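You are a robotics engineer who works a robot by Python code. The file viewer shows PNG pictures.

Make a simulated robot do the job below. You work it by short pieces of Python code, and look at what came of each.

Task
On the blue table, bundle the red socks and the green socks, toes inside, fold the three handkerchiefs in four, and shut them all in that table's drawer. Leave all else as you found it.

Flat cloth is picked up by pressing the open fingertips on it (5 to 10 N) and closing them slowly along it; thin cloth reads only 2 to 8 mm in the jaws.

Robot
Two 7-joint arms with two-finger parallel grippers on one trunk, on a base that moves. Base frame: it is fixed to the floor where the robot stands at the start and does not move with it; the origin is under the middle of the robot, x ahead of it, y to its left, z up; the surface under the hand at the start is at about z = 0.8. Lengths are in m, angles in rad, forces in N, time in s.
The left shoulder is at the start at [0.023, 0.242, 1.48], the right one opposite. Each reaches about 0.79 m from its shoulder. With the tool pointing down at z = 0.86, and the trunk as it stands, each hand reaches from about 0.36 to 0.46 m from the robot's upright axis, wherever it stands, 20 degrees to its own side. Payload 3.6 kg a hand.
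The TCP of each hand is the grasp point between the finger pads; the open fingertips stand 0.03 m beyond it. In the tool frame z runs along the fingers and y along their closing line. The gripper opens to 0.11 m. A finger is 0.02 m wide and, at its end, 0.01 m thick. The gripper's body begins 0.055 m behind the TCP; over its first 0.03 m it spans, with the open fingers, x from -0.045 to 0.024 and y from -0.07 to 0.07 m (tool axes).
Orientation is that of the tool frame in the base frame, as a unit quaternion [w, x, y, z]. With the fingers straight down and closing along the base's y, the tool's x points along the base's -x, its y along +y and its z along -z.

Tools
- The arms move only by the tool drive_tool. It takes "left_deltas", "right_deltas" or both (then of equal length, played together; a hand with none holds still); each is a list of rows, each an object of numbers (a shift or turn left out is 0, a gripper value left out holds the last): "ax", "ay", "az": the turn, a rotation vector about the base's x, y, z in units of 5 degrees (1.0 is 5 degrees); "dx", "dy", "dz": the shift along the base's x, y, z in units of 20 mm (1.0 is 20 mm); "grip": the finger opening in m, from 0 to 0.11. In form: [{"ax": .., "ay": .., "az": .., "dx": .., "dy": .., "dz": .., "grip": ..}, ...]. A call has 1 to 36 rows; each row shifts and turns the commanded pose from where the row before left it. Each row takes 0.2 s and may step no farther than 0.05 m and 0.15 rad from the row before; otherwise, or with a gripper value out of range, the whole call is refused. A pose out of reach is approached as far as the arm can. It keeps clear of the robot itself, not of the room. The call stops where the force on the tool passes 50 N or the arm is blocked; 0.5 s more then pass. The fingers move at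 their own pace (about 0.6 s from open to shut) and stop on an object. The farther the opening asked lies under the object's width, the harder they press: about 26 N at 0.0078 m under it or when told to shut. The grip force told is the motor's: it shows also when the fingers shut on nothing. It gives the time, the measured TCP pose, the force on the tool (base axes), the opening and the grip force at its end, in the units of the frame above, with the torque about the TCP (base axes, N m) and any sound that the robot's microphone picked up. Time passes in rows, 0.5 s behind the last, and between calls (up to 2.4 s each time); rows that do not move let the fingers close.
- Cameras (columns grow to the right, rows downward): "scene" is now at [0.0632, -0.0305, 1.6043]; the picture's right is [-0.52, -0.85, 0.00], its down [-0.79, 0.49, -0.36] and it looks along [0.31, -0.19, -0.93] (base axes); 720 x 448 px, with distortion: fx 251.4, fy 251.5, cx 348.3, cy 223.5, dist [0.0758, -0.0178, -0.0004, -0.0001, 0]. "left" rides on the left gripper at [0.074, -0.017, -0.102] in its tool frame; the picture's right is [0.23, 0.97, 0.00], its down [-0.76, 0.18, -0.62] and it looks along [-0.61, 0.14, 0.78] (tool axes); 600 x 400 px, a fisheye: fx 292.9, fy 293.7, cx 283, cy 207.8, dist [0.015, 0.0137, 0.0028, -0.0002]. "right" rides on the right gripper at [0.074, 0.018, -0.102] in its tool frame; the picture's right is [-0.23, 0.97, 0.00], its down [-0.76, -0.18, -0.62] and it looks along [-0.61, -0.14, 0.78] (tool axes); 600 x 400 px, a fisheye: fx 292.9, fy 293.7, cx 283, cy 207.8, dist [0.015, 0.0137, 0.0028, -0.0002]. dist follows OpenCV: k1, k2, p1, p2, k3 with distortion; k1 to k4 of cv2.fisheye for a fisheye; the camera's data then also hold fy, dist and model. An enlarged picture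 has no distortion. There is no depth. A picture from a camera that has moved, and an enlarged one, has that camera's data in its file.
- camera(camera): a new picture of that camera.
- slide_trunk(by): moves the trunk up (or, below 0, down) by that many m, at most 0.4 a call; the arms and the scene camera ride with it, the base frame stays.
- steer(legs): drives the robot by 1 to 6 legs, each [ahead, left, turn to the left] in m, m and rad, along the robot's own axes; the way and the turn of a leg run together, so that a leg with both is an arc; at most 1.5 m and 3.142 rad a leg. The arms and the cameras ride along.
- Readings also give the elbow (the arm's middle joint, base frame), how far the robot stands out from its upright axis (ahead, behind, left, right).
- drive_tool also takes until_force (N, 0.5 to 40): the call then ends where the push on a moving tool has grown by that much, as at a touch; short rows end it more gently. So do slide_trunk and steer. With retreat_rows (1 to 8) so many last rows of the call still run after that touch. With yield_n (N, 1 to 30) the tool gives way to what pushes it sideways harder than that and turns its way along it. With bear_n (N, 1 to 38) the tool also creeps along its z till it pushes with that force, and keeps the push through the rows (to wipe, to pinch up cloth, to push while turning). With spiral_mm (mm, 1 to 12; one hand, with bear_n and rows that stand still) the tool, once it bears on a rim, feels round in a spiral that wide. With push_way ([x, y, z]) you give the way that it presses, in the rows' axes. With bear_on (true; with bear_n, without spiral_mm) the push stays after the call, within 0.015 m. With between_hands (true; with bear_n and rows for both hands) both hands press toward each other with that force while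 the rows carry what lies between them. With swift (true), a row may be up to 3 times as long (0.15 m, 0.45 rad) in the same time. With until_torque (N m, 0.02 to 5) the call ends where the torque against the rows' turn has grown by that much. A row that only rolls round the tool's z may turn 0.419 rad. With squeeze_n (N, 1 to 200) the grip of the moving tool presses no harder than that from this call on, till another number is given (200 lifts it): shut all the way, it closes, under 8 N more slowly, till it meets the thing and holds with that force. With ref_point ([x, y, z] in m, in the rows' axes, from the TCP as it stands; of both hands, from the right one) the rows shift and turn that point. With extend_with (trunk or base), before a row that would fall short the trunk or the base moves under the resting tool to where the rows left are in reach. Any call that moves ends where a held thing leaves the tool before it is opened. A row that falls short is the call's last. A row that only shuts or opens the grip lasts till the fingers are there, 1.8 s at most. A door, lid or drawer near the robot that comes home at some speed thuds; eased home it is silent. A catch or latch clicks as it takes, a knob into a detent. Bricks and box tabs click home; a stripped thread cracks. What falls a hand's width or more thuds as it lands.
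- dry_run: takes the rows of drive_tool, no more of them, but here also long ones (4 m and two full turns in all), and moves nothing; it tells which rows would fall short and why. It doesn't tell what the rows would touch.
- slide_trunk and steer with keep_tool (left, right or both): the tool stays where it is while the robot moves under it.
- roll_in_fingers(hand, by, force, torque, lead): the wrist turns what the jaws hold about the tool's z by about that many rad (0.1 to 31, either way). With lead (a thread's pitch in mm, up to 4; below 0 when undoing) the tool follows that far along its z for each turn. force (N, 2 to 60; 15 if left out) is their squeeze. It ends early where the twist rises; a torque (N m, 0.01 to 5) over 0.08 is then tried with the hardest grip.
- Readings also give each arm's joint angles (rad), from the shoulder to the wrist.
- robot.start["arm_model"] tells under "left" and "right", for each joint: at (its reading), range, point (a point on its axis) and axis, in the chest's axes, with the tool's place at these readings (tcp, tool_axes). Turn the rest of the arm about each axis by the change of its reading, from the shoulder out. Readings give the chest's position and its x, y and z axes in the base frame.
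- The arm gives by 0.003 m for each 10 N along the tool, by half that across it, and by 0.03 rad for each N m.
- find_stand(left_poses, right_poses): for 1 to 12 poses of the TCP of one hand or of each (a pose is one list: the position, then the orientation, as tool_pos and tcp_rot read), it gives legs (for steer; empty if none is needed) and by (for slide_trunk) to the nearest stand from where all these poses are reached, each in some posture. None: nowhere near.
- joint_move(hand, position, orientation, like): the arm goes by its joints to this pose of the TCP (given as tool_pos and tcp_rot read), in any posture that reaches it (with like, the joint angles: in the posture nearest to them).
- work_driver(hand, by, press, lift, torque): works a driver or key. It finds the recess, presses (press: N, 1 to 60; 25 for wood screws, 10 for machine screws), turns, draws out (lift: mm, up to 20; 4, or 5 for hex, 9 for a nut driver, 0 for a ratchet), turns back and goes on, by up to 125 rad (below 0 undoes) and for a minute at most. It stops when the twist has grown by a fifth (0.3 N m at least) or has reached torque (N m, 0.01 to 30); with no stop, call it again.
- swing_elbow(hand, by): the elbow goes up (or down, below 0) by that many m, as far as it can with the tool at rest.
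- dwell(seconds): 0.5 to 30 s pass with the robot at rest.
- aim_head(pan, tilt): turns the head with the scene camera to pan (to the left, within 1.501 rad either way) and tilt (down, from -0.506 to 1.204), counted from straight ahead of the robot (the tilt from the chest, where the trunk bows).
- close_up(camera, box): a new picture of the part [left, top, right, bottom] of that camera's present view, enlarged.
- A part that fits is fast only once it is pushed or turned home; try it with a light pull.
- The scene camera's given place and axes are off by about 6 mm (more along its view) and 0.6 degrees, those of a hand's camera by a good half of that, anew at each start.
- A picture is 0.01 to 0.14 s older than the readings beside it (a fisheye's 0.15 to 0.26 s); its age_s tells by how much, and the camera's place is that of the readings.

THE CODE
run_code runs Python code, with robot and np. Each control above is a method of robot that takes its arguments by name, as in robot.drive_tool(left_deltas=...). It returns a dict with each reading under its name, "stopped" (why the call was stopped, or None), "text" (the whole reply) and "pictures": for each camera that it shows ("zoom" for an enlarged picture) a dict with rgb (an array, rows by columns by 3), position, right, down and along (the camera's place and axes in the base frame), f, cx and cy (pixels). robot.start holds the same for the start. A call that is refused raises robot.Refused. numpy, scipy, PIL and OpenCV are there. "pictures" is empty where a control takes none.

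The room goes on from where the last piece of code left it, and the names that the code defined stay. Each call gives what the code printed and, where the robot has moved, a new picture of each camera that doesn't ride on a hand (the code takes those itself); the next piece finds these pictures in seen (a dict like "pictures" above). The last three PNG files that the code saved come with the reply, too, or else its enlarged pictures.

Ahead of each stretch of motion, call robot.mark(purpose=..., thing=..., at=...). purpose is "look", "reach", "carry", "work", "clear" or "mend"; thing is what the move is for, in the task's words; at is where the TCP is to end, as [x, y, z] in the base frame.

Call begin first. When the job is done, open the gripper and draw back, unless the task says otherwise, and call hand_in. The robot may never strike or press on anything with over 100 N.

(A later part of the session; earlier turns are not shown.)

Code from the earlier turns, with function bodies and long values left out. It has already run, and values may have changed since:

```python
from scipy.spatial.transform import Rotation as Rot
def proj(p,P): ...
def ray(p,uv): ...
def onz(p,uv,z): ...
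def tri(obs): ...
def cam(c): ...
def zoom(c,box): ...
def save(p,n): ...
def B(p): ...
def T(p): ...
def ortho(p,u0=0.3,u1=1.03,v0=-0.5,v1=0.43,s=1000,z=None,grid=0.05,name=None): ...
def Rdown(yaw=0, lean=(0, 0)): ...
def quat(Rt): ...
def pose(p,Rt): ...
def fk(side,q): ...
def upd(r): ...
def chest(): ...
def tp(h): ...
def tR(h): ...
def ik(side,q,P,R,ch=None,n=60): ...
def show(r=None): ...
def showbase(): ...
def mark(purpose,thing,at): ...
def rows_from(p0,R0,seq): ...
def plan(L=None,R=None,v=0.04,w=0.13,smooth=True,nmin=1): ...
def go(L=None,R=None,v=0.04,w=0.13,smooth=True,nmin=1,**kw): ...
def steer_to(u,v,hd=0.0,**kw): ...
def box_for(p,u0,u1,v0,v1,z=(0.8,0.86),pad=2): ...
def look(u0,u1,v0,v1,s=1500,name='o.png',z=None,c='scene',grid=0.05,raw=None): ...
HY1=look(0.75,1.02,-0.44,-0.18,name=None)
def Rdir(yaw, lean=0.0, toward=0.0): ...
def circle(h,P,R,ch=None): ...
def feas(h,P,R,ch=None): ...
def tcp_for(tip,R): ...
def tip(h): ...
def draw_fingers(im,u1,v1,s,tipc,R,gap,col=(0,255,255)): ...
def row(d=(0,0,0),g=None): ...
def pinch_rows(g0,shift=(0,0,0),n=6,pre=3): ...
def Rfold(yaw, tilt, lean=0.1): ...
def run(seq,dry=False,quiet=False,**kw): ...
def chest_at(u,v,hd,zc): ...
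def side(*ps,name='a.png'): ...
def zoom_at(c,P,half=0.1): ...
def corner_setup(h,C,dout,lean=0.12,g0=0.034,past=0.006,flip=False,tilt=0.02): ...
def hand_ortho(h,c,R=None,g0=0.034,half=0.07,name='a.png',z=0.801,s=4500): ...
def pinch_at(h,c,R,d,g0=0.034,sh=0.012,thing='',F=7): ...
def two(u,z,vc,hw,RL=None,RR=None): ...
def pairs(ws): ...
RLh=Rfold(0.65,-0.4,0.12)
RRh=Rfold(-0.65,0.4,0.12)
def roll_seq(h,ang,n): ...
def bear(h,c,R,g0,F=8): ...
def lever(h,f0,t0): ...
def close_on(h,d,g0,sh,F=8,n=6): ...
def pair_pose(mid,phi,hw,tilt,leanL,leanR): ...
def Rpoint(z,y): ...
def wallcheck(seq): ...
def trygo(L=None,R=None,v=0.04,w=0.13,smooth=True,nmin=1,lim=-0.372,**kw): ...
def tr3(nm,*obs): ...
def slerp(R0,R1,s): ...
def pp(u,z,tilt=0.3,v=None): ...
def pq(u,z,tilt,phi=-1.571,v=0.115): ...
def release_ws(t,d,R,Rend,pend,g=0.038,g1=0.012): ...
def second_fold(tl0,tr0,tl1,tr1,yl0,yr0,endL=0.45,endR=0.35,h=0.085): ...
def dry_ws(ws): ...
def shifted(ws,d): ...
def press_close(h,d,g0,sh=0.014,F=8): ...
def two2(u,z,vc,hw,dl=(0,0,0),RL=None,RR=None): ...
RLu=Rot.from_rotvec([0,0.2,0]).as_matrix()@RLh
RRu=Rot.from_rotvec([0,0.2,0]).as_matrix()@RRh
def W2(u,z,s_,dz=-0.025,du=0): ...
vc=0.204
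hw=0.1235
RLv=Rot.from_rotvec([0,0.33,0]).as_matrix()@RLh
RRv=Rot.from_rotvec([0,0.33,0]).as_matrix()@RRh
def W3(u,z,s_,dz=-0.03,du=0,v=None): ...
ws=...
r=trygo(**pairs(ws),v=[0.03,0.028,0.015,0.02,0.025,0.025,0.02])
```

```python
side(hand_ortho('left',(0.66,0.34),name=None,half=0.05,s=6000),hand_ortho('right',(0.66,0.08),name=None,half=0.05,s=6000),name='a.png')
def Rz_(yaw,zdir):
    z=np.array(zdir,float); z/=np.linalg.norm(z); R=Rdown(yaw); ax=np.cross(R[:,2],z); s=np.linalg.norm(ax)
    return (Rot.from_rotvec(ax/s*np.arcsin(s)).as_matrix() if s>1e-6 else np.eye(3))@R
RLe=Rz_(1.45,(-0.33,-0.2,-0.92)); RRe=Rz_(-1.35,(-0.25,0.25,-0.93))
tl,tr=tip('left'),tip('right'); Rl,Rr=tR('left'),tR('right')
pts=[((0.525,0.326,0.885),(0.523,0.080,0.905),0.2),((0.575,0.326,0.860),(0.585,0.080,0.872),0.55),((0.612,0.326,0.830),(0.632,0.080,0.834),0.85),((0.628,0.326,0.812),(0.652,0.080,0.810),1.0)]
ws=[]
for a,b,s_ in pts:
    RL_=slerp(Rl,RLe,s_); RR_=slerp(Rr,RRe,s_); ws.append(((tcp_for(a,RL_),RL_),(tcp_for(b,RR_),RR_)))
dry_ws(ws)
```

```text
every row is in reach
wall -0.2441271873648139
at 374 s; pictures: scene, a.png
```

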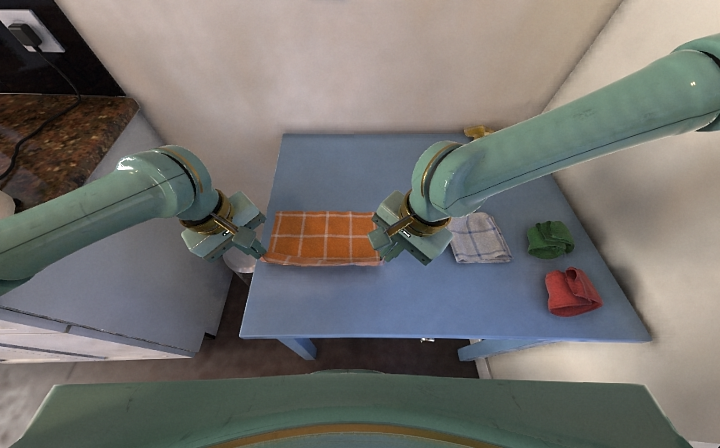

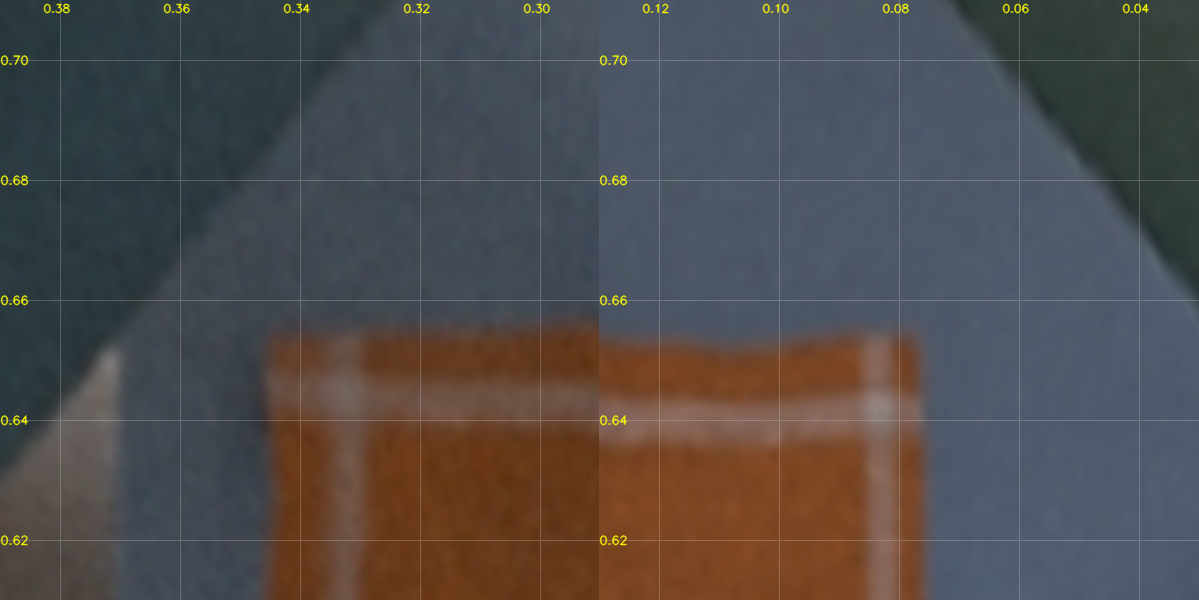

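```python
pts=[((0.525,0.326,0.885),(0.523,0.081,0.905),0.2),((0.573,0.326,0.860),(0.583,0.081,0.872),0.55),((0.608,0.326,0.832),(0.628,0.081,0.835),0.85),((0.623,0.326,0.814),(0.646,0.081,0.812),1.0)]
ws=[]
for a,b,s_ in pts:
    RL_=slerp(Rl,RLe,s_); RR_=slerp(Rr,RRe,s_); ws.append(((tcp_for(a,RL_),RL_),(tcp_for(b,RR_),RR_)))
mark('work','orange handkerchief',ws[-1][0][0])
r=trygo(**pairs(ws),v=[0.022,0.024,0.02,0.012])
print(tip('left'),tip('right'))
side(cam('left'),cam('right'),name='a.png'); zz=look(0.46,0.74,0.02,0.40,s=2400,name='b.png',z=0.803)
```

```text
dry 13 every row is in reach
left p [0.6338 0.3314 0.8419] z [-0.33 -0.19 -0.93] y [-0.94  0.15  0.3 ] F [0.1 0.3 0.2] gap 0.0023 gf 5.6 elb [0.439 0.495 1.069] q [ 1.09  0.41 -1.12  1.04  2.02 -2.    2.65]
right p [0.6535 0.0737 0.8392] z [-0.25  0.25 -0.93] y [ 0.95  0.25 -0.19] F [-0.5 -0.1  0.1] gap 0.0018 gf 0.9 elb [ 0.486 -0.119  1.145] q [ 1.46  0.18 -1.96  0.88  2.47 -1.37  2.27]
[0.624  0.3255 0.8141] [0.6459 0.0813 0.8112]
at 377 s; pictures: scene, a.png, b.png
```

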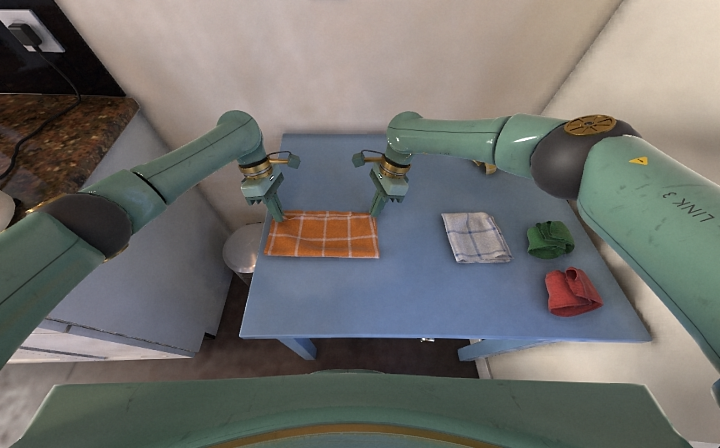

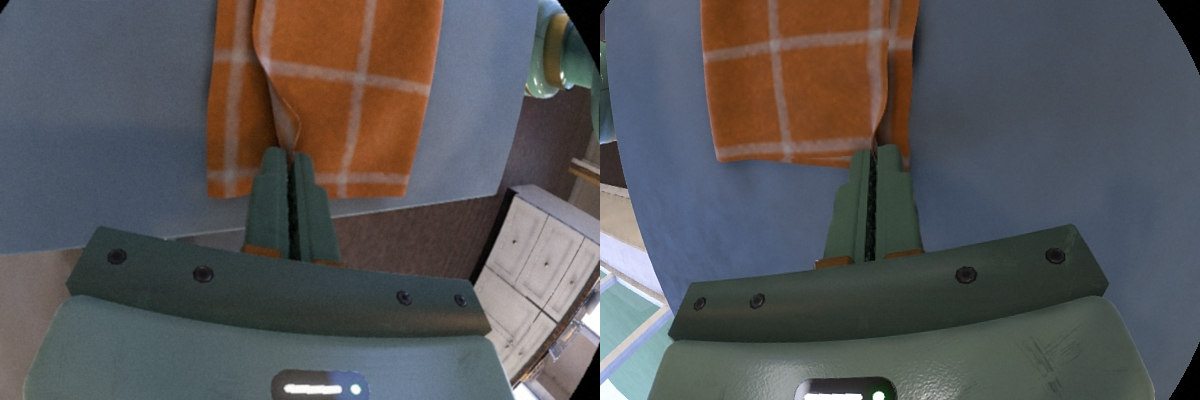

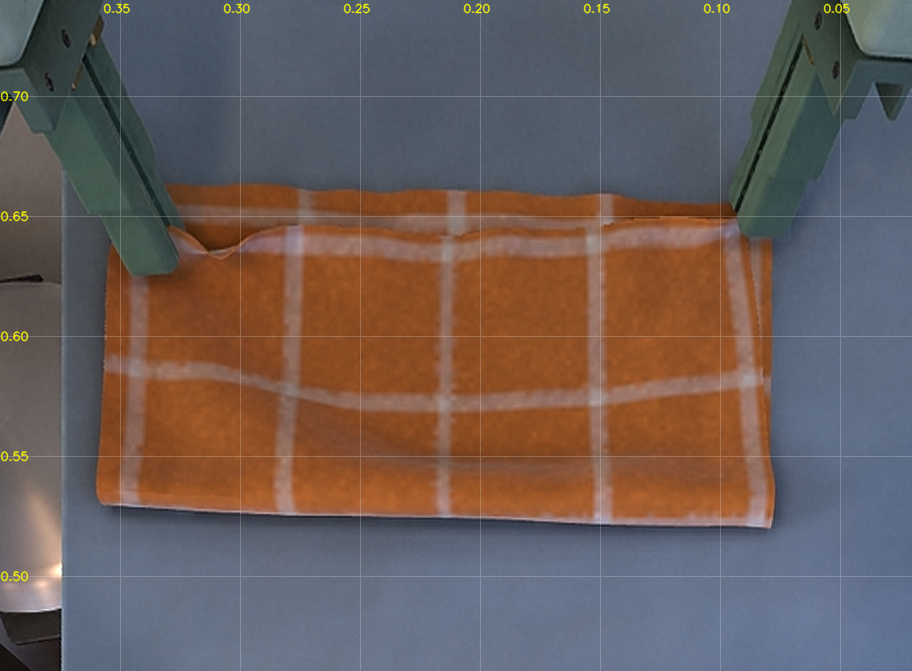

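```python
tl=np.array([0.634,0.324,0.811]); tr=np.array([0.654,0.079,0.808])
mark('work','orange handkerchief',tcp_for(tl,RLe))
r=trygo(L=[(tcp_for(tl,RLe),RLe)],R=[(tcp_for(tr,RRe),RRe)],v=0.006,quiet=True)
dl=np.array([0.85,0.5,0]); dr=np.array([0.7,-0.7,0])
Lw=release_ws(tl,dl,RLe,Rdown(0.6),np.array([0.66,0.33,0.91]),g=0.04)
Rw=release_ws(tr,dr,RRe,Rfold(-0.85,0.04,0),np.array([0.60,0.03,0.905]),g=0.04)
Lw.append((np.array([0.66,0.30,0.95]),Rdown(-0.5))); Rw.append((np.array([0.52,0.06,0.90]),Rfold(-0.85,0.04,0)))
s=plan(Lw,Rw,v=[0.02,0.02,0.012,0.02,0.035,0.035],w=0.14); print(wallcheck(s)); r=run(s,dry=True)
```

```text
dry 2 every row is in reach
-0.22685898117320275
dry 22 every row is in reach
at 378 s; pictures: scene
```

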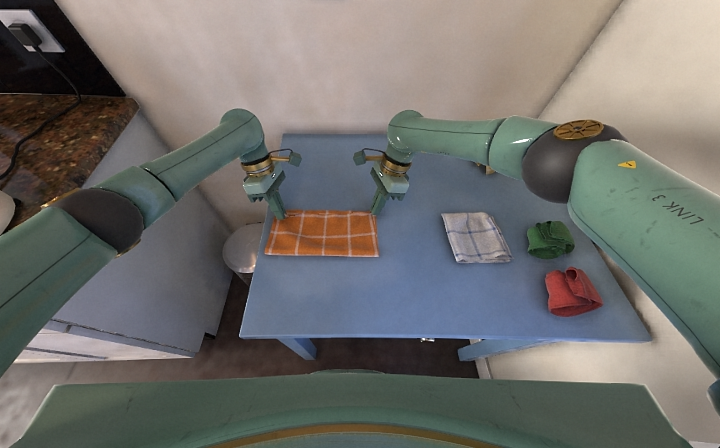

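```python
mark('clear','orange handkerchief',Rw[-1][0])
r=run(s)
zz=look(0.46,0.74,0.02,0.40,s=2400,name='b.png',z=0.803); side(cam('left'),cam('right'),name='a.png')
```

```text
left p [0.6611 0.3007 0.9496] z [-0. -0. -1.] y [ 0.48  0.88 -0.  ] F [ 0.2  0.2 -0.1] gap 0.0403 gf 0.0 elb [0.452 0.496 1.092] q [ 1.17  0.41 -1.03  1.43  1.85 -2.24  1.14]
right p [0.52   0.0603 0.8994] z [ 0.03  0.03 -1.  ] y [0.75 0.66 0.04] F [-0.6 -0.1  0. ] gap 0.0398 gf 0.1 elb [ 0.473 -0.207  1.207] q [ 1.66  0.47 -2.    1.96  1.72 -1.35  2.78]
at 383 s; pictures: scene, b.png, a.png
```

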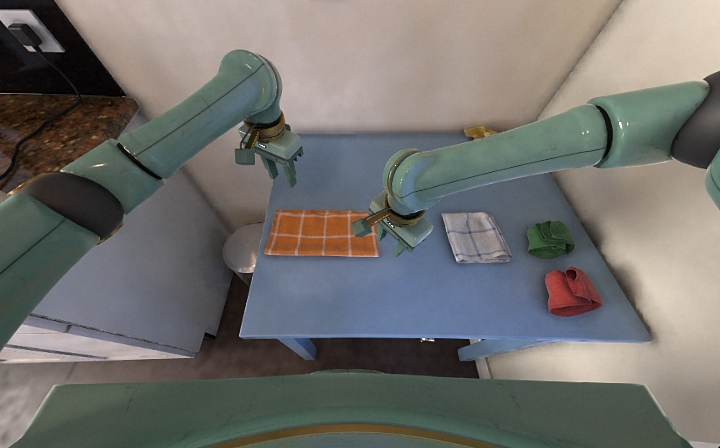

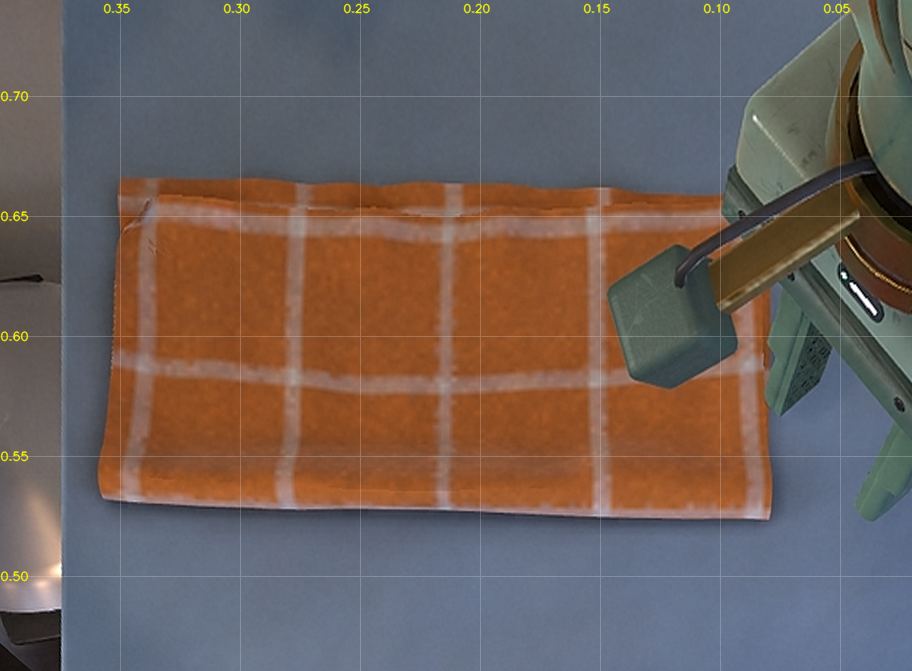

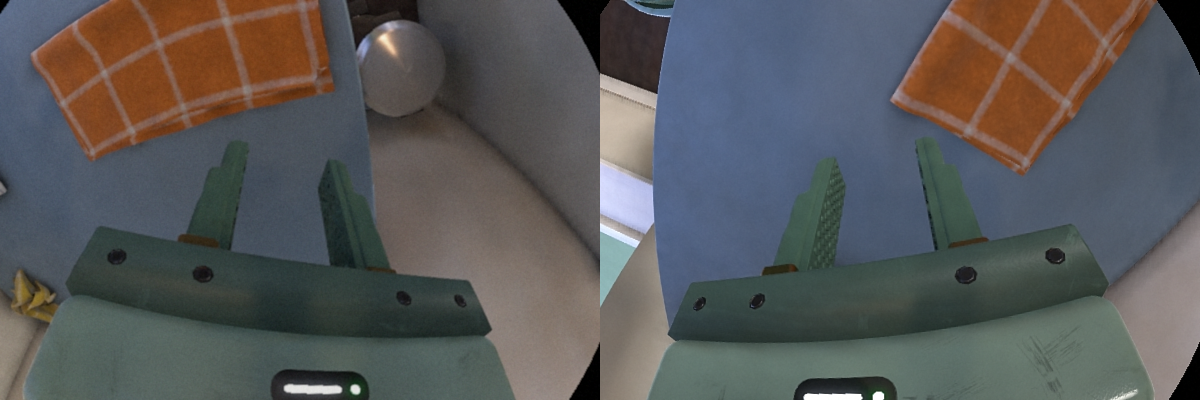

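```python
side(hand_ortho('right',(0.59,0.11),name=None,half=0.09,s=4000,z=0.803),hand_ortho('left',(0.60,0.31),name=None,half=0.09,s=4000,z=0.803),name='a.png')
def second_fold_m(tn0,tf0,tn1,tf1,yn0,yf0,endN=0.0,endF=0.35,h=0.09):
    """mirror: right hand near, left hand far; returns [(left,right)]"""
    ws=[]
    for s_ in (0.18,0.36,0.55,0.75,0.9,1.0):
        a=(1-np.cos(np.pi*s_))/2; z=h*np.sin(np.pi*s_)**0.9 if s_<1 else 0
        RN=Rdir(yn0+1.571*a,0.6,0.4-(0.4+endN)*a); RF=Rdir(yf0-1.571*a,endF*a,-2.0)
        ws.append(((tcp_for(tf0+(tf1-tf0)*a+[0,0,z],RF),RF),(tcp_for(tn0+(tn1-tn0)*a+[0,0,z],RN),RN)))
    return ws
cN,RN,dN=corner_setup('right',(0.520,0.076),(-0.72,-0.69),lean=0.0,g0=0.04,past=0.006,tilt=0.04)
cF,RF,dF=corner_setup('left',(0.655,0.076),(0.68,-0.73),lean=0.0,g0=0.04,past=0.006,tilt=0.04)
print(np.arctan2(-RN[0,1],RN[1,1]),np.arctan2(-RF[0,1],RF[1,1]))
wsf=second_fold_m(np.array([0.538,0.095,0.803]),np.array([0.637,0.095,0.803]),np.array([0.545,0.33,0.817]),np.array([0.642,0.326,0.817]),-0.81,-2.39)
print(feas('left',tcp_for(cF,RF),RF)); print(feas('right',tcp_for(cN,RN),RN))
for w in wsf: print(feas('left',*w[0])); print('   ',feas('right',*w[1]))
```

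```text
-0.8066715494215094 -2.3916406304510596
l d=0.598 worst=0.201 err=0.000 elb=[0.44 0.26 1.1 ] q=[ 1.17 -0.37 -1.14  0.44  1.33 -1.7  -1.1 ]
r d=0.430 worst=-0.192 err=0.000 elb=[ 0.48 -0.17  1.16] q=[ 1.5   0.36 -2.02  1.75  1.6  -1.27  2.68]
l d=0.552 worst=0.147 err=0.000 elb=[0.45 0.34 1.07] q=[ 1.09 -0.11 -1.05  1.02  1.48 -2.05 -0.9 ]
    r d=0.341 worst=-0.220 err=0.000 elb=[ 0.44 -0.21  1.1 ] q=[ 1.25  0.5  -1.82  2.14  0.86 -1.57  3.  ]
l d=0.522 worst=0.146 err=0.000 elb=[0.45 0.38 1.05] q=[ 1.05  0.04 -0.91  1.24  1.64 -2.25 -1.15]
    r d=0.354 worst=-0.161 err=0.000 elb=[ 0.49 -0.12  1.19] q=[ 1.63  0.19 -2.07  2.08  1.08 -1.54  2.99]
l d=0.501 worst=0.167 err=0.000 elb=[0.44 0.44 1.04] q=[ 0.98  0.21 -0.76  1.38  1.79 -2.34 -1.65]
    r d=0.405 worst=-0.077 err=0.000 elb=[ 0.49 -0.04  1.22] q=[ 1.7  -0.09 -2.06  1.86  1.29 -1.56  2.56]
l d=0.502 worst=0.206 err=0.056 elb=[0.49 0.46 1.29] q=[ 1.98  0.26 -2.57  1.37  2.86 -0.86  3.  ]
    r d=0.472 worst=-0.001 err=0.000 elb=[0.47 0.04 1.19] q=[ 1.63 -0.33 -2.06  1.54  1.39 -1.57  2.04]
l d=0.515 worst=0.235 err=0.000 elb=[0.48 0.51 1.23] q=[ 1.78  0.44 -2.38  1.29  2.65 -0.98  3.  ]
    r d=0.512 worst=0.034 err=0.000 elb=[0.45 0.06 1.14] q=[ 1.43 -0.4  -2.02  1.31  1.31 -1.63  1.74]
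l d=0.527 worst=0.249 err=0.000 elb=[0.47 0.52 1.19] q=[ 1.63  0.48 -2.22  1.21  2.51 -1.04  3.  ]
    r d=0.530 worst=0.044 err=0.000 elb=[0.43 0.06 1.1 ] q=[ 1.25 -0.4  -1.96  1.19  1.16 -1.65  1.61]
at 383 s; pictures: a.png
```

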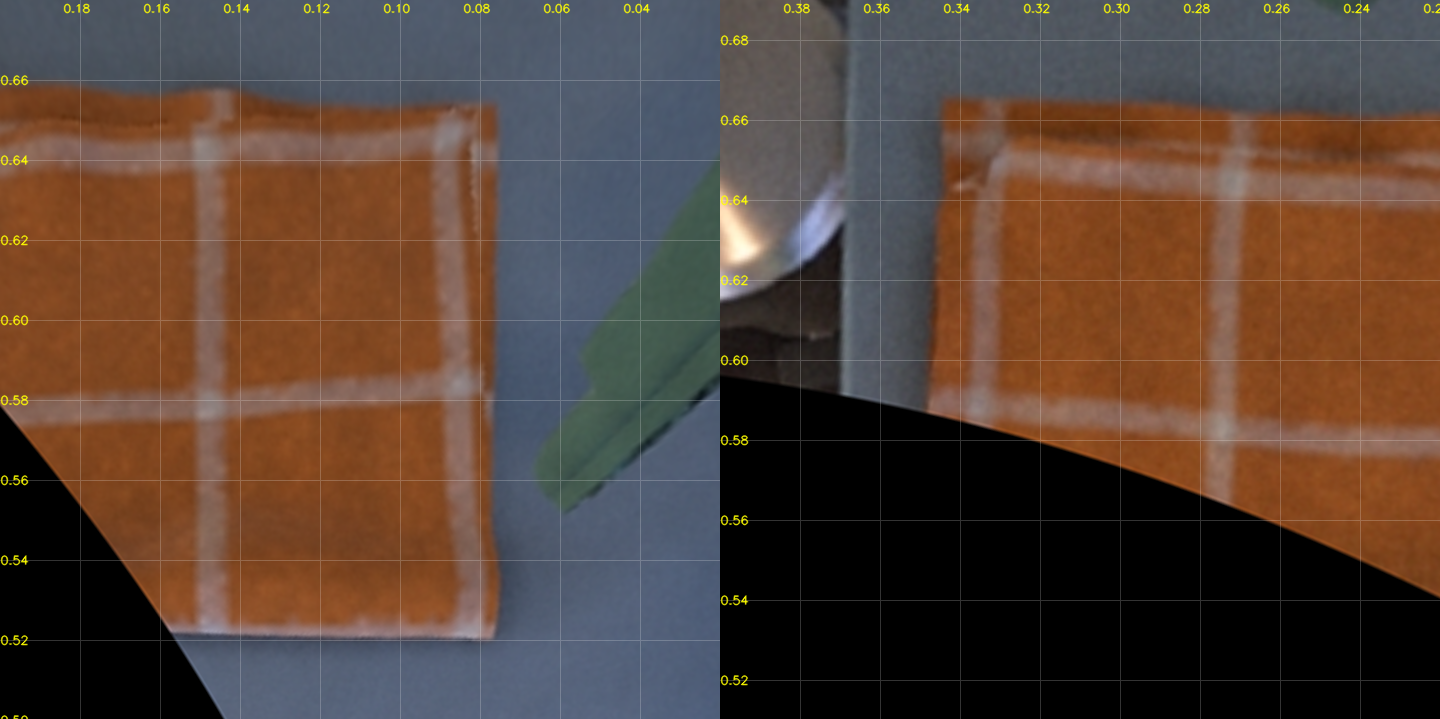

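```python
cN,RN,dN=corner_setup('right',(0.5205,0.0765),(-0.72,-0.69),lean=0.0,g0=0.04,past=0.006,tilt=0.04)
cF,RF,dF=corner_setup('left',(0.654,0.076),(0.68,-0.73),lean=0.0,g0=0.04,past=0.006,tilt=0.04)
tn0=cN-dN*0.014; tf0=cF-dF*0.014
RNb=Rdir(-0.81,0.6,0.4)
wsf=second_fold_m(tn0+[0,0,0.002],tf0+[0,0,0.002],np.array([0.548,0.330,0.817]),np.array([0.643,0.325,0.817]),-0.81,-2.39)
pre=[((np.array([0.66,0.25,0.93]),Rdown(-1.5)),(tcp_for(cN,RN),RN)),((np.array([0.66,0.17,0.90]),RF),(tcp_for(tn0,RNb),RNb)),((tcp_for(cF+[0,0,0.03],RF),RF),(tcp_for(tn0,RNb),RNb)),((tcp_for(cF-[0,0,0.004],RF),RF),(tcp_for(tn0,RNb),RNb))]
dry_ws(pre+wsf)
```

```text
every row is in reach
wall -0.2344627066101571
at 383 s; pictures: scene
```

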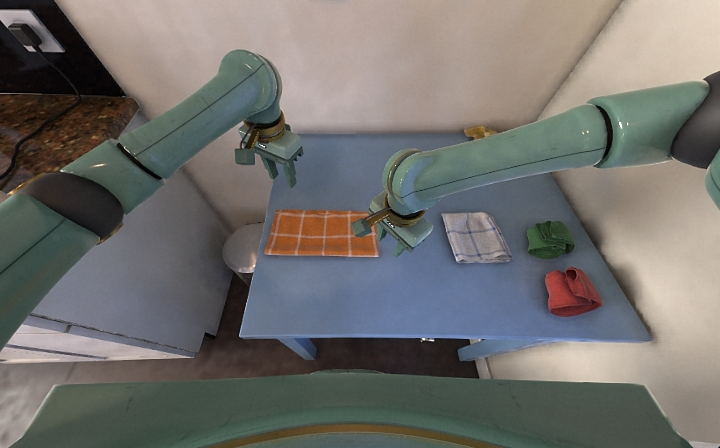

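```python
mark('reach','orange handkerchief corner',tcp_for(cN,RN))
r=trygo(L=[(np.array([0.665,0.285,0.945]),Rdown(-1.2))],R=[(tcp_for(cN+[0,0,0.028],RN),RN)],v=0.02,w=0.14)
hand_ortho('right',cN,RN,0.04,z=0.803)
```

```text
dry 5 every row is in reach
left p [0.6649 0.2844 0.9455] z [-0. -0. -1.] y [ 0.93  0.36 -0.  ] F [ 0.4 -0.   0.3] gap 0.0403 gf 0.1 elb [0.454 0.473 1.08 ] q [ 1.13  0.33 -0.96  1.38  1.81 -2.31  0.46]
right p [0.5299 0.0855 0.8588] z [ 0.03  0.03 -1.  ] y [0.72 0.69 0.04] F [-0.4 -0.3  0.1] gap 0.0398 gf 0.0 elb [ 0.481 -0.176  1.176] q [ 1.56  0.37 -2.    1.8   1.67 -1.31  2.7 ]
at 385 s; pictures: scene, a.png
```

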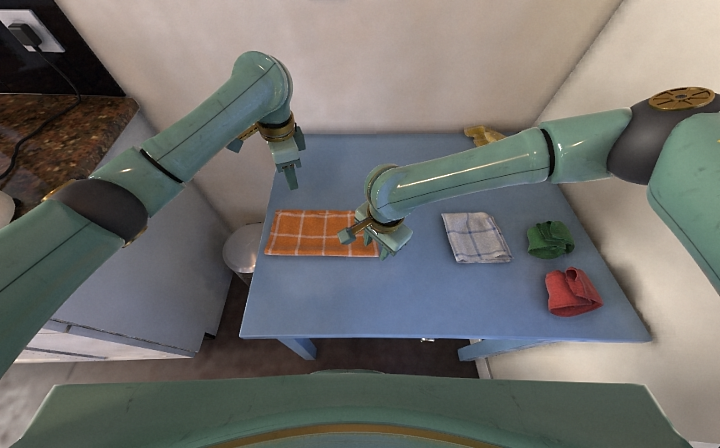

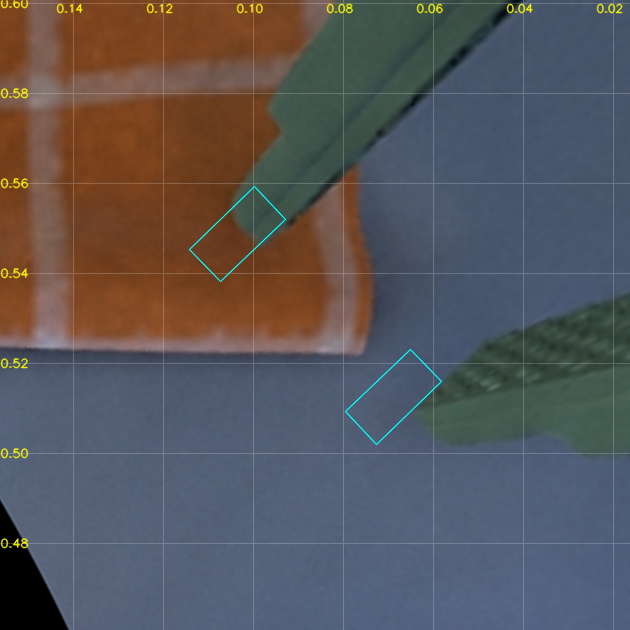

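```python
mark('work','orange handkerchief corner',tcp_for(cN,RN))
go(L=[(np.array([0.665,0.275,0.94]),Rdown(-1.55))],R=[(tcp_for(cN-RN[:,2]*0.007,RN),RN)],v=0.012,w=0.14,quiet=True)
press_close('right',dN,0.04,sh=0.015)
save(zoom('right',[190,90,380,280]),'a.png')
```

```text
tip [0.5303 0.0863 0.8008] f [-1.1 -0.7 -6.9] t [0.17  0.027 0.01 ] lever y -0.021 x 0.008 ytilt 0.037
right gap 0.0021 gf 26.3 tip [0.5413 0.0967 0.8011] None
at 389 s; pictures: scene, a.png
```

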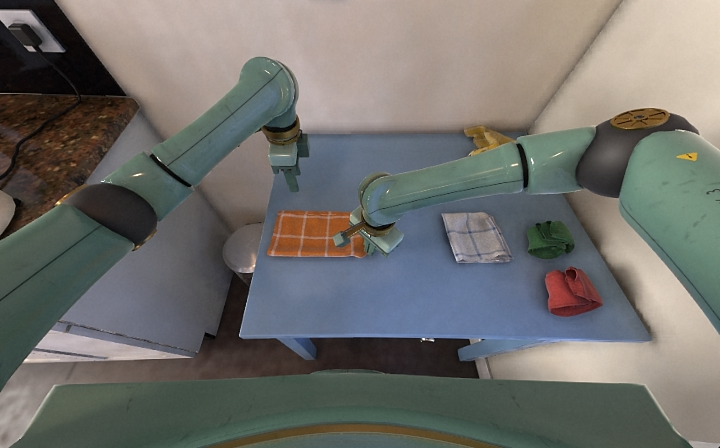

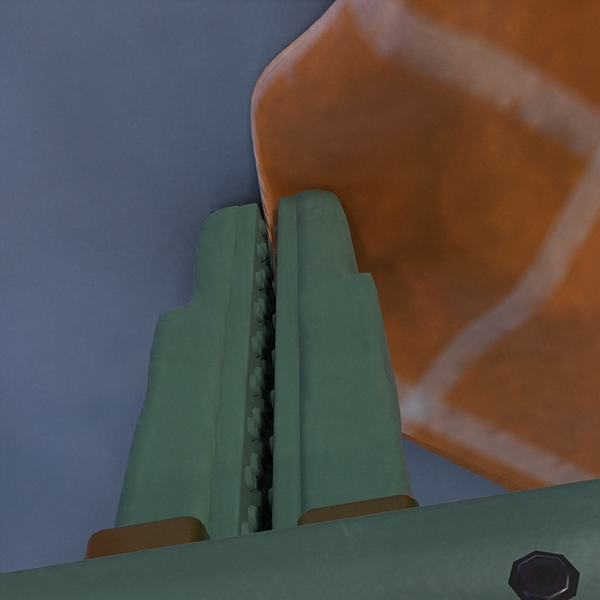

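```python
tn0=tip('right')+[0,0,0.005]
mark('reach','orange handkerchief corner',tcp_for(cF,RF))
Rm=slerp(tR('right'),RNb,0.6)
r=trygo(L=[(np.array([0.668,0.22,0.925]),Rdown(-2.05)),(np.array([0.665,0.14,0.895]),RF),(tcp_for(cF+[0.002,0.004,0.028],RF),RF)],R=[(tcp_for(tn0,Rm),Rm),(tcp_for(tn0,RNb),RNb),(tcp_for(tn0,RNb),RNb)],v=0.025,w=0.13)
side(hand_ortho('left',cF,RF,0.04,z=0.803,name=None),cam('left'),name='a.png')
zz=look(0.46,0.74,0.02,0.40,s=2400,name='b.png',z=0.803)
```

```text
dry 11 every row is in reach
left p [0.6473 0.0895 0.8588] z [-0.02  0.03 -1.  ] y [ 0.68 -0.73 -0.04] F [0.5 0.3 0.1] gap 0.0403 gf 0.1 elb [0.443 0.283 1.086] q [ 1.14 -0.29 -1.05  0.66  1.33 -1.88 -0.96]
right p [0.5248 0.089  0.8317] z [ 0.52  0.23 -0.82] y [0.57 0.62 0.53] F [-3.1 -3.6 11.2] gap 0.0021 gf 25.4 elb [ 0.412 -0.233  1.065] q [ 1.1   0.57 -1.78  2.04  0.68 -1.4   2.98]
at 392 s; pictures: scene, a.png, b.png
```

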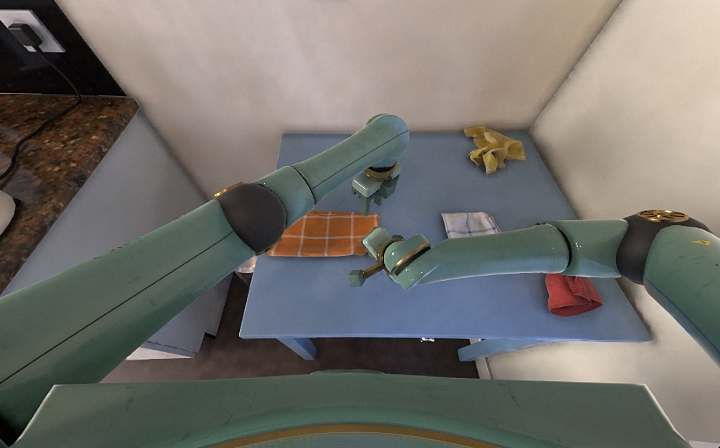

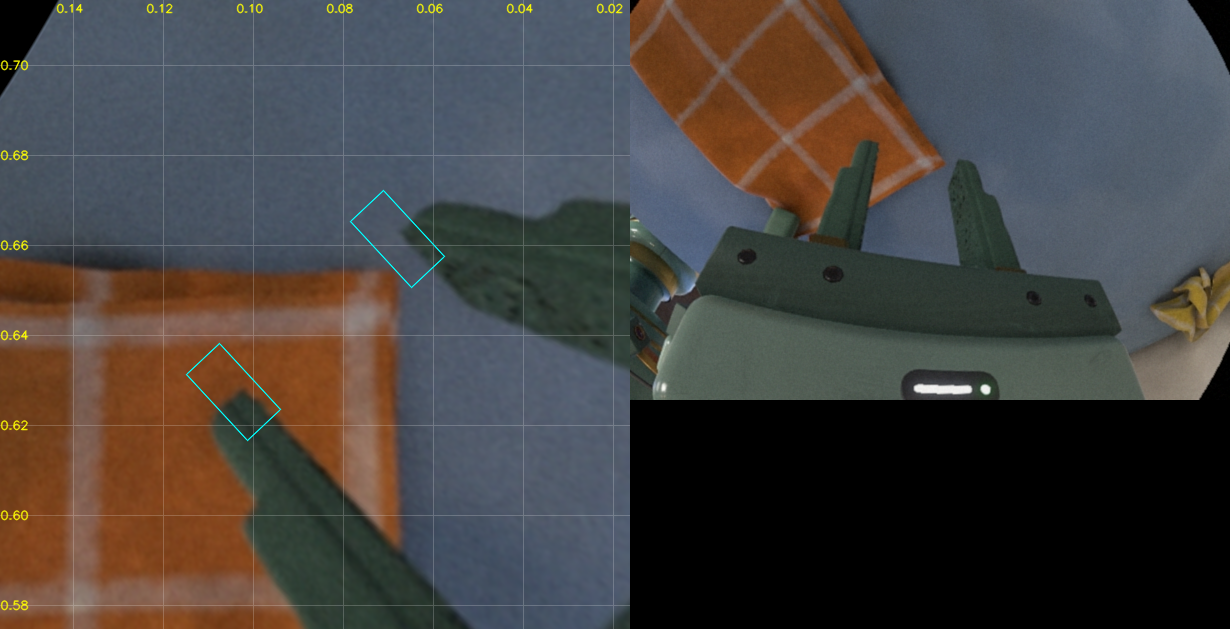

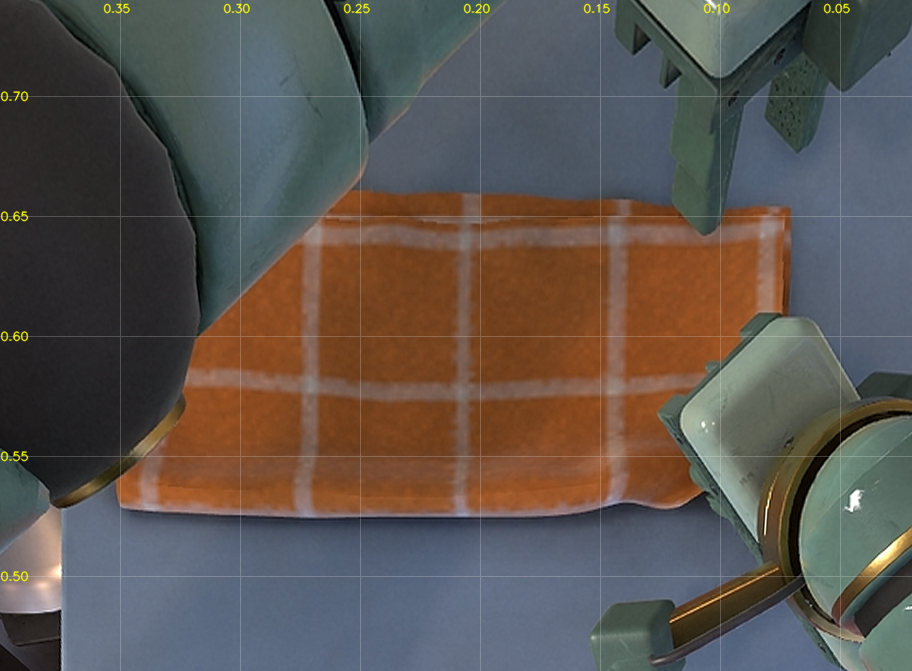

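```python
cF,RF,dF=corner_setup('left',(0.654,0.068),(0.68,-0.73),lean=0.0,g0=0.04,past=0.005,tilt=0.04)
tn0=tip('right')+[0,0,0.006]
dry_ws([((tcp_for(cF-[0,0,0.005],RF),RF),(tcp_for(tn0,RNb),RNb))])
mark('work','orange handkerchief corner',tcp_for(cF,RF))
r=trygo(L=[(tcp_for(cF-RF[:,2]*0.007,RF),RF)],R=[(tcp_for(tn0,RNb),RNb)],v=0.012)
```

```text
every row is in reach
wall -0.2361985205069411
dry 2 every row is in reach
left p [0.6455 0.0783 0.8382] z [-0.03  0.03 -1.  ] y [ 0.68 -0.73 -0.04] F [ 0.7 -0.3  0.4] gap 0.0403 gf 0.0 elb [0.436 0.254 1.099] q [ 1.17 -0.39 -1.07  0.43  1.28 -1.73 -1.09]
right p [0.5268 0.0902 0.8345] z [ 0.52  0.22 -0.83] y [0.58 0.62 0.52] F [-0.6 -0.2  0.2] gap 0.0021 gf 26.0 elb [ 0.404 -0.232  1.054] q [ 1.04  0.57 -1.7   2.04  0.7  -1.45  2.94]
at 393 s; pictures: scene
```

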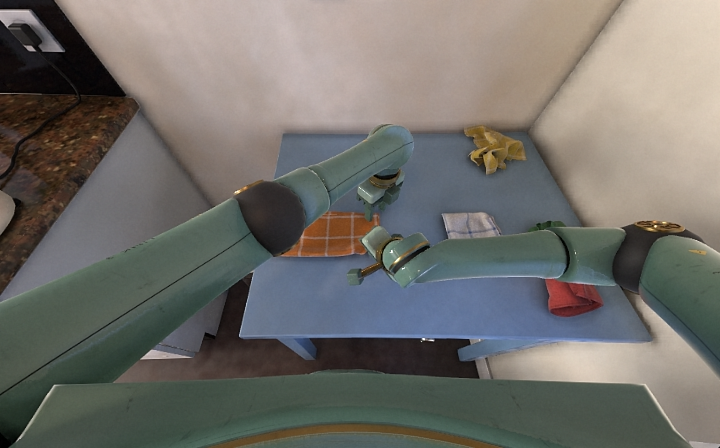

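```python
press_close('left',dF,0.04,sh=0.015)
save(zoom('left',[190,90,380,280]),'a.png')
```

```text
tip [0.644  0.0795 0.7986] f [-0.1 -3.8 -8.9] t [-0.149 -0.059 -0.018] lever y 0.030 x -0.006 ytilt -0.035
left gap 0.0035 gf 2.3 tip [0.6338 0.09   0.7989] None
at 397 s; pictures: scene, a.png
```

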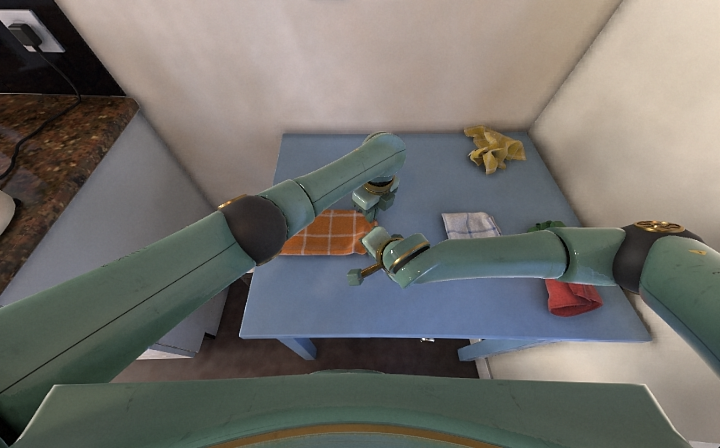

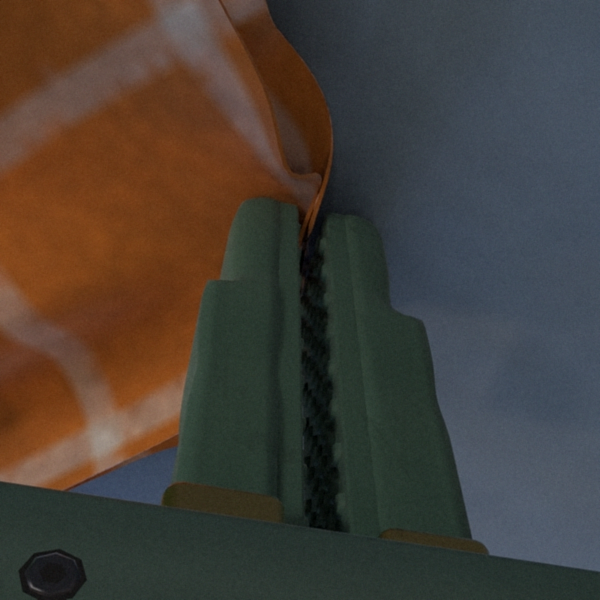

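```python
tn0=tip('right'); tf0=tip('left')+[0,0,0.003]
tn1=np.array([0.547,0.323,0.818]); tf1=np.array([0.642,0.319,0.817])
wsf=second_fold_m(tn0,tf0,tn1,tf1,-0.81,-2.39)
mark('work','orange handkerchief',wsf[-1][0][0])
r=trygo(**pairs(wsf[:-1]),v=0.025,w=0.13)
side(cam('left'),cam('right'),name='a.png')
side(hand_ortho('left',(0.62,0.30),name=None,half=0.08,s=4000,z=0.803),hand_ortho('right',(0.56,0.30),name=None,half=0.08,s=4000,z=0.803),name='b.png')
print(tip('left'),tip('right'))
```

```text
dry 16 every row is in reach
left p [0.645  0.3237 0.8731] z [-0.13 -0.3  -0.94] y [-0.68 -0.66  0.31] F [-1.1  0.   0.1] gap 0.0023 gf 26.2 elb [0.403 0.485 1.016] q [ 0.84  0.34 -0.58  1.3   1.75 -2.2  -2.64]
right p [0.5307 0.3176 0.8733] z [ 0.56  0.01 -0.83] y [-0.55  0.75 -0.36] F [ 0.7 -0.2 -0.1] gap 0.0023 gf 25.6 elb [0.436 0.029 1.079] q [ 1.18 -0.3  -1.75  1.34  1.1  -1.86  1.62]
[0.641  0.3146 0.8448] [0.5476 0.318  0.8485]
at 401 s; pictures: scene, a.png, b.png
```

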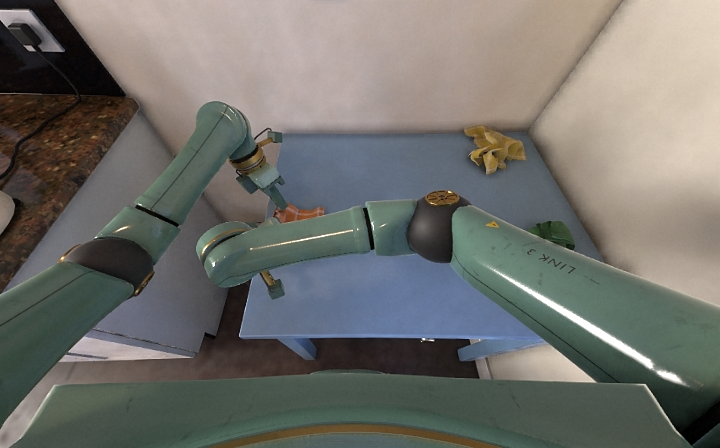

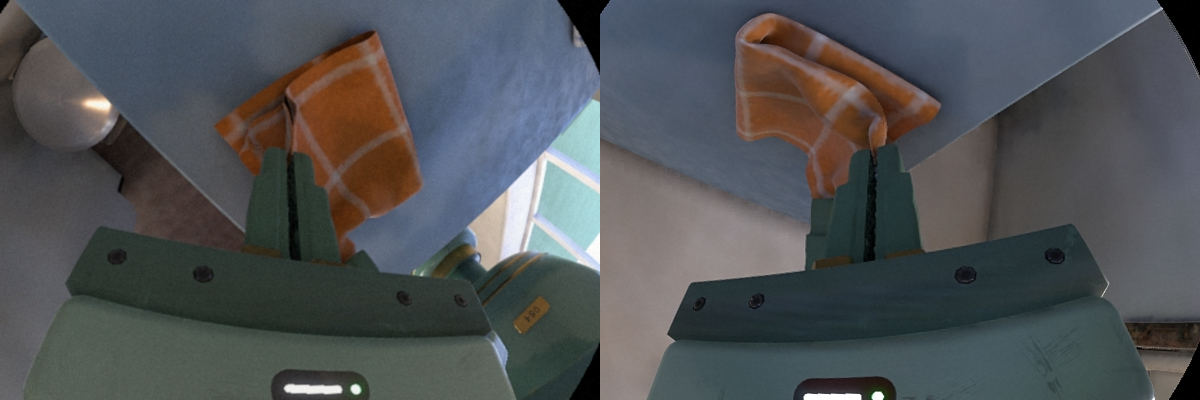

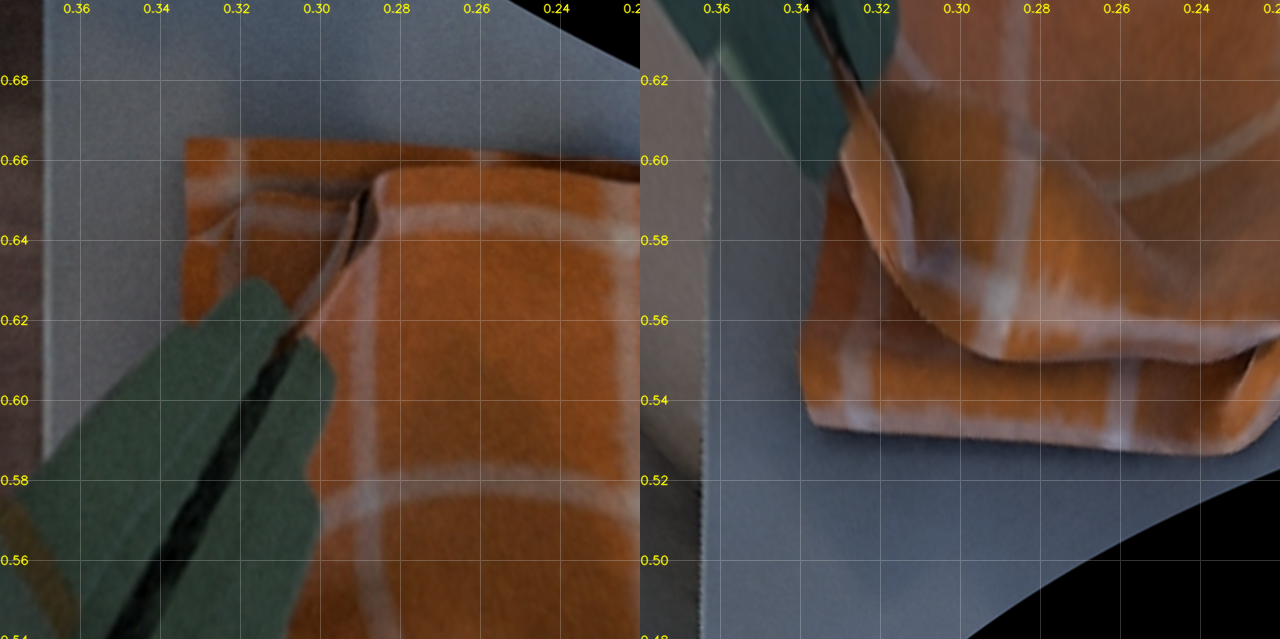

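```python
tn1=np.array([0.551,0.321,0.818]); tf1=np.array([0.647,0.318,0.816])
RF1=wsf[-1][0][1]; RN1=wsf[-1][1][1]
mark('work','orange handkerchief',tcp_for(tf1,RF1))
r=trygo(L=[(tcp_for(tf1,RF1),RF1)],R=[(tcp_for(tn1,RN1),RN1)],v=0.012)
dl=np.array([0.7,0.7,0]); dr=np.array([-0.7,0.6,0])
Lw=release_ws(tf1,dl,RF1,Rdown(-3.4),np.array([0.68,0.38,0.92]),g=0.036)
Rw=release_ws(tn1,dr,RN1,Rdir(0.6,0.4,0),np.array([0.49,0.28,0.92]),g=0.036)
Lw.append((np.array([0.63,0.44,0.96]),Rdown(-2.3))); Rw.append((np.array([0.56,0.02,0.96]),Rdir(0.3,0.3,0)))
s=plan(Lw,Rw,v=[0.02,0.02,0.012,0.02,0.03,0.04],w=0.14); print(wallcheck(s)); r=run(s,dry=True)
if 'every row' in r['text']:
    mark('clear','orange handkerchief',Rw[-1][0]); run(s)
    zz=look(0.46,0.74,0.10,0.40,s=2800,name='b.png',z=0.805)
```

```text
dry 3 every row is in reach
left p [0.6504 0.3271 0.8444] z [-0.14 -0.31 -0.94] y [-0.7  -0.63  0.32] F [-2.1  0.2  0.4] gap 0.0023 gf 25.7 elb [0.402 0.474 1.012] q [ 0.82  0.31 -0.56  1.18  1.66 -2.12 -2.82]
right p [0.5342 0.3211 0.8426] z [ 0.57 -0.   -0.82] y [-0.57  0.72 -0.4 ] F [2.1 0.1 0. ] gap 0.0023 gf 26.3 elb [0.426 0.041 1.073] q [ 1.15 -0.34 -1.82  1.22  1.04 -1.74  1.54]
-0.2609401546822799
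dry 20 every row is in reach
left p [0.6309 0.44   0.9604] z [-0.  0. -1.] y [ 0.74 -0.67 -0.  ] F [ 0.6  0.3 -0.2] gap 0.0361 gf 0.0 elb [0.392 0.588 1.085] q [ 1.01  0.73 -0.8   1.64  1.96 -2.35 -0.78]
right p [0.5596 0.0189 0.9606] z [ 0.3   0.   -0.96] y [-0.29  0.95 -0.09] F [-0.   0.1  0.1] gap 0.0361 gf 0.0 elb [ 0.424 -0.259  1.117] q [ 1.24  0.67 -1.36  2.12  1.61 -2.    1.72]
at 406 s; pictures: scene, b.png
```

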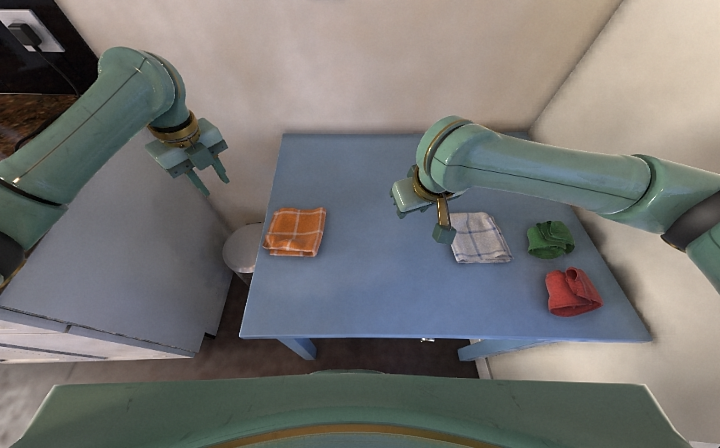

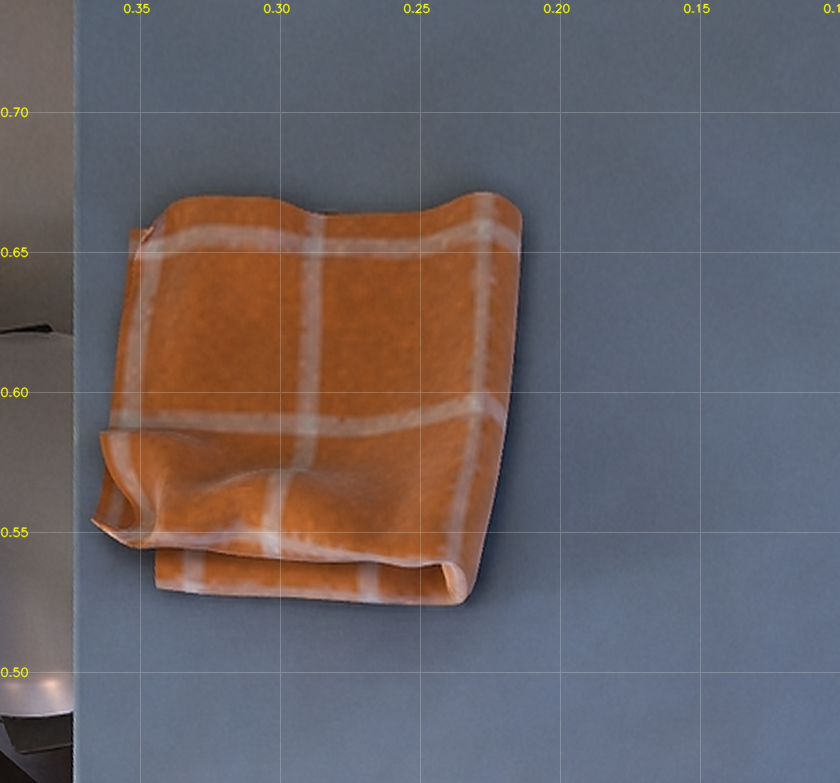

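```python
ortho(HY1,0.76,1.02,-0.44,-0.18,3300,0.803,0.02,'a.png')
save(HY1,'b.png')
z1=zoom('right',[0,150,200,400]); save(z1,'c.png')
for zc in (1.227,1.18,1.13):
    ch=chest_at(0.1236,0.06,0,zc)
    for lean in (0,0.15):
        R=Rfold(-1.2,0.04,0); R=Rot.from_rotvec([0,-lean,0]).as_matrix()@R
        print(zc,lean,feas('right',tcp_for([0.81,-0.262,0.80],R),R,ch))
```

```text
1.227 0 r d=0.655 worst=-0.225 err=0.157 elb=[ 0.49 -0.17  1.18] q=[ 1.35  0.13 -0.73  0.27  1.12 -1.39  1.48]
1.227 0.15 r d=0.626 worst=-0.225 err=0.023 elb=[ 0.48 -0.22  1.12] q=[ 1.18  0.25 -0.61  0.39  1.06 -1.38  1.58]
1.18 0 r d=0.633 worst=-0.225 err=0.094 elb=[ 0.5  -0.21  1.12] q=[ 1.48  0.13 -0.44  0.1   0.89 -1.47  1.48]
1.18 0.15 r d=0.603 worst=-0.231 err=0.000 elb=[ 0.49 -0.23  1.09] q=[ 1.39  0.23 -1.06  0.23  1.5  -1.38  1.55]
1.13 0 r d=0.613 worst=-0.225 err=0.013 elb=[ 0.51 -0.22  1.09] q=[ 1.37  0.21 -0.3   0.43  0.95 -1.88  1.74]
1.13 0.15 r d=0.582 worst=-0.303 err=0.000 elb=[ 0.48 -0.3   1.04] q=[ 1.39  0.46 -1.08  0.72  1.58 -1.62  1.88]
at 406 s; pictures: a.png, b.png, c.png
```

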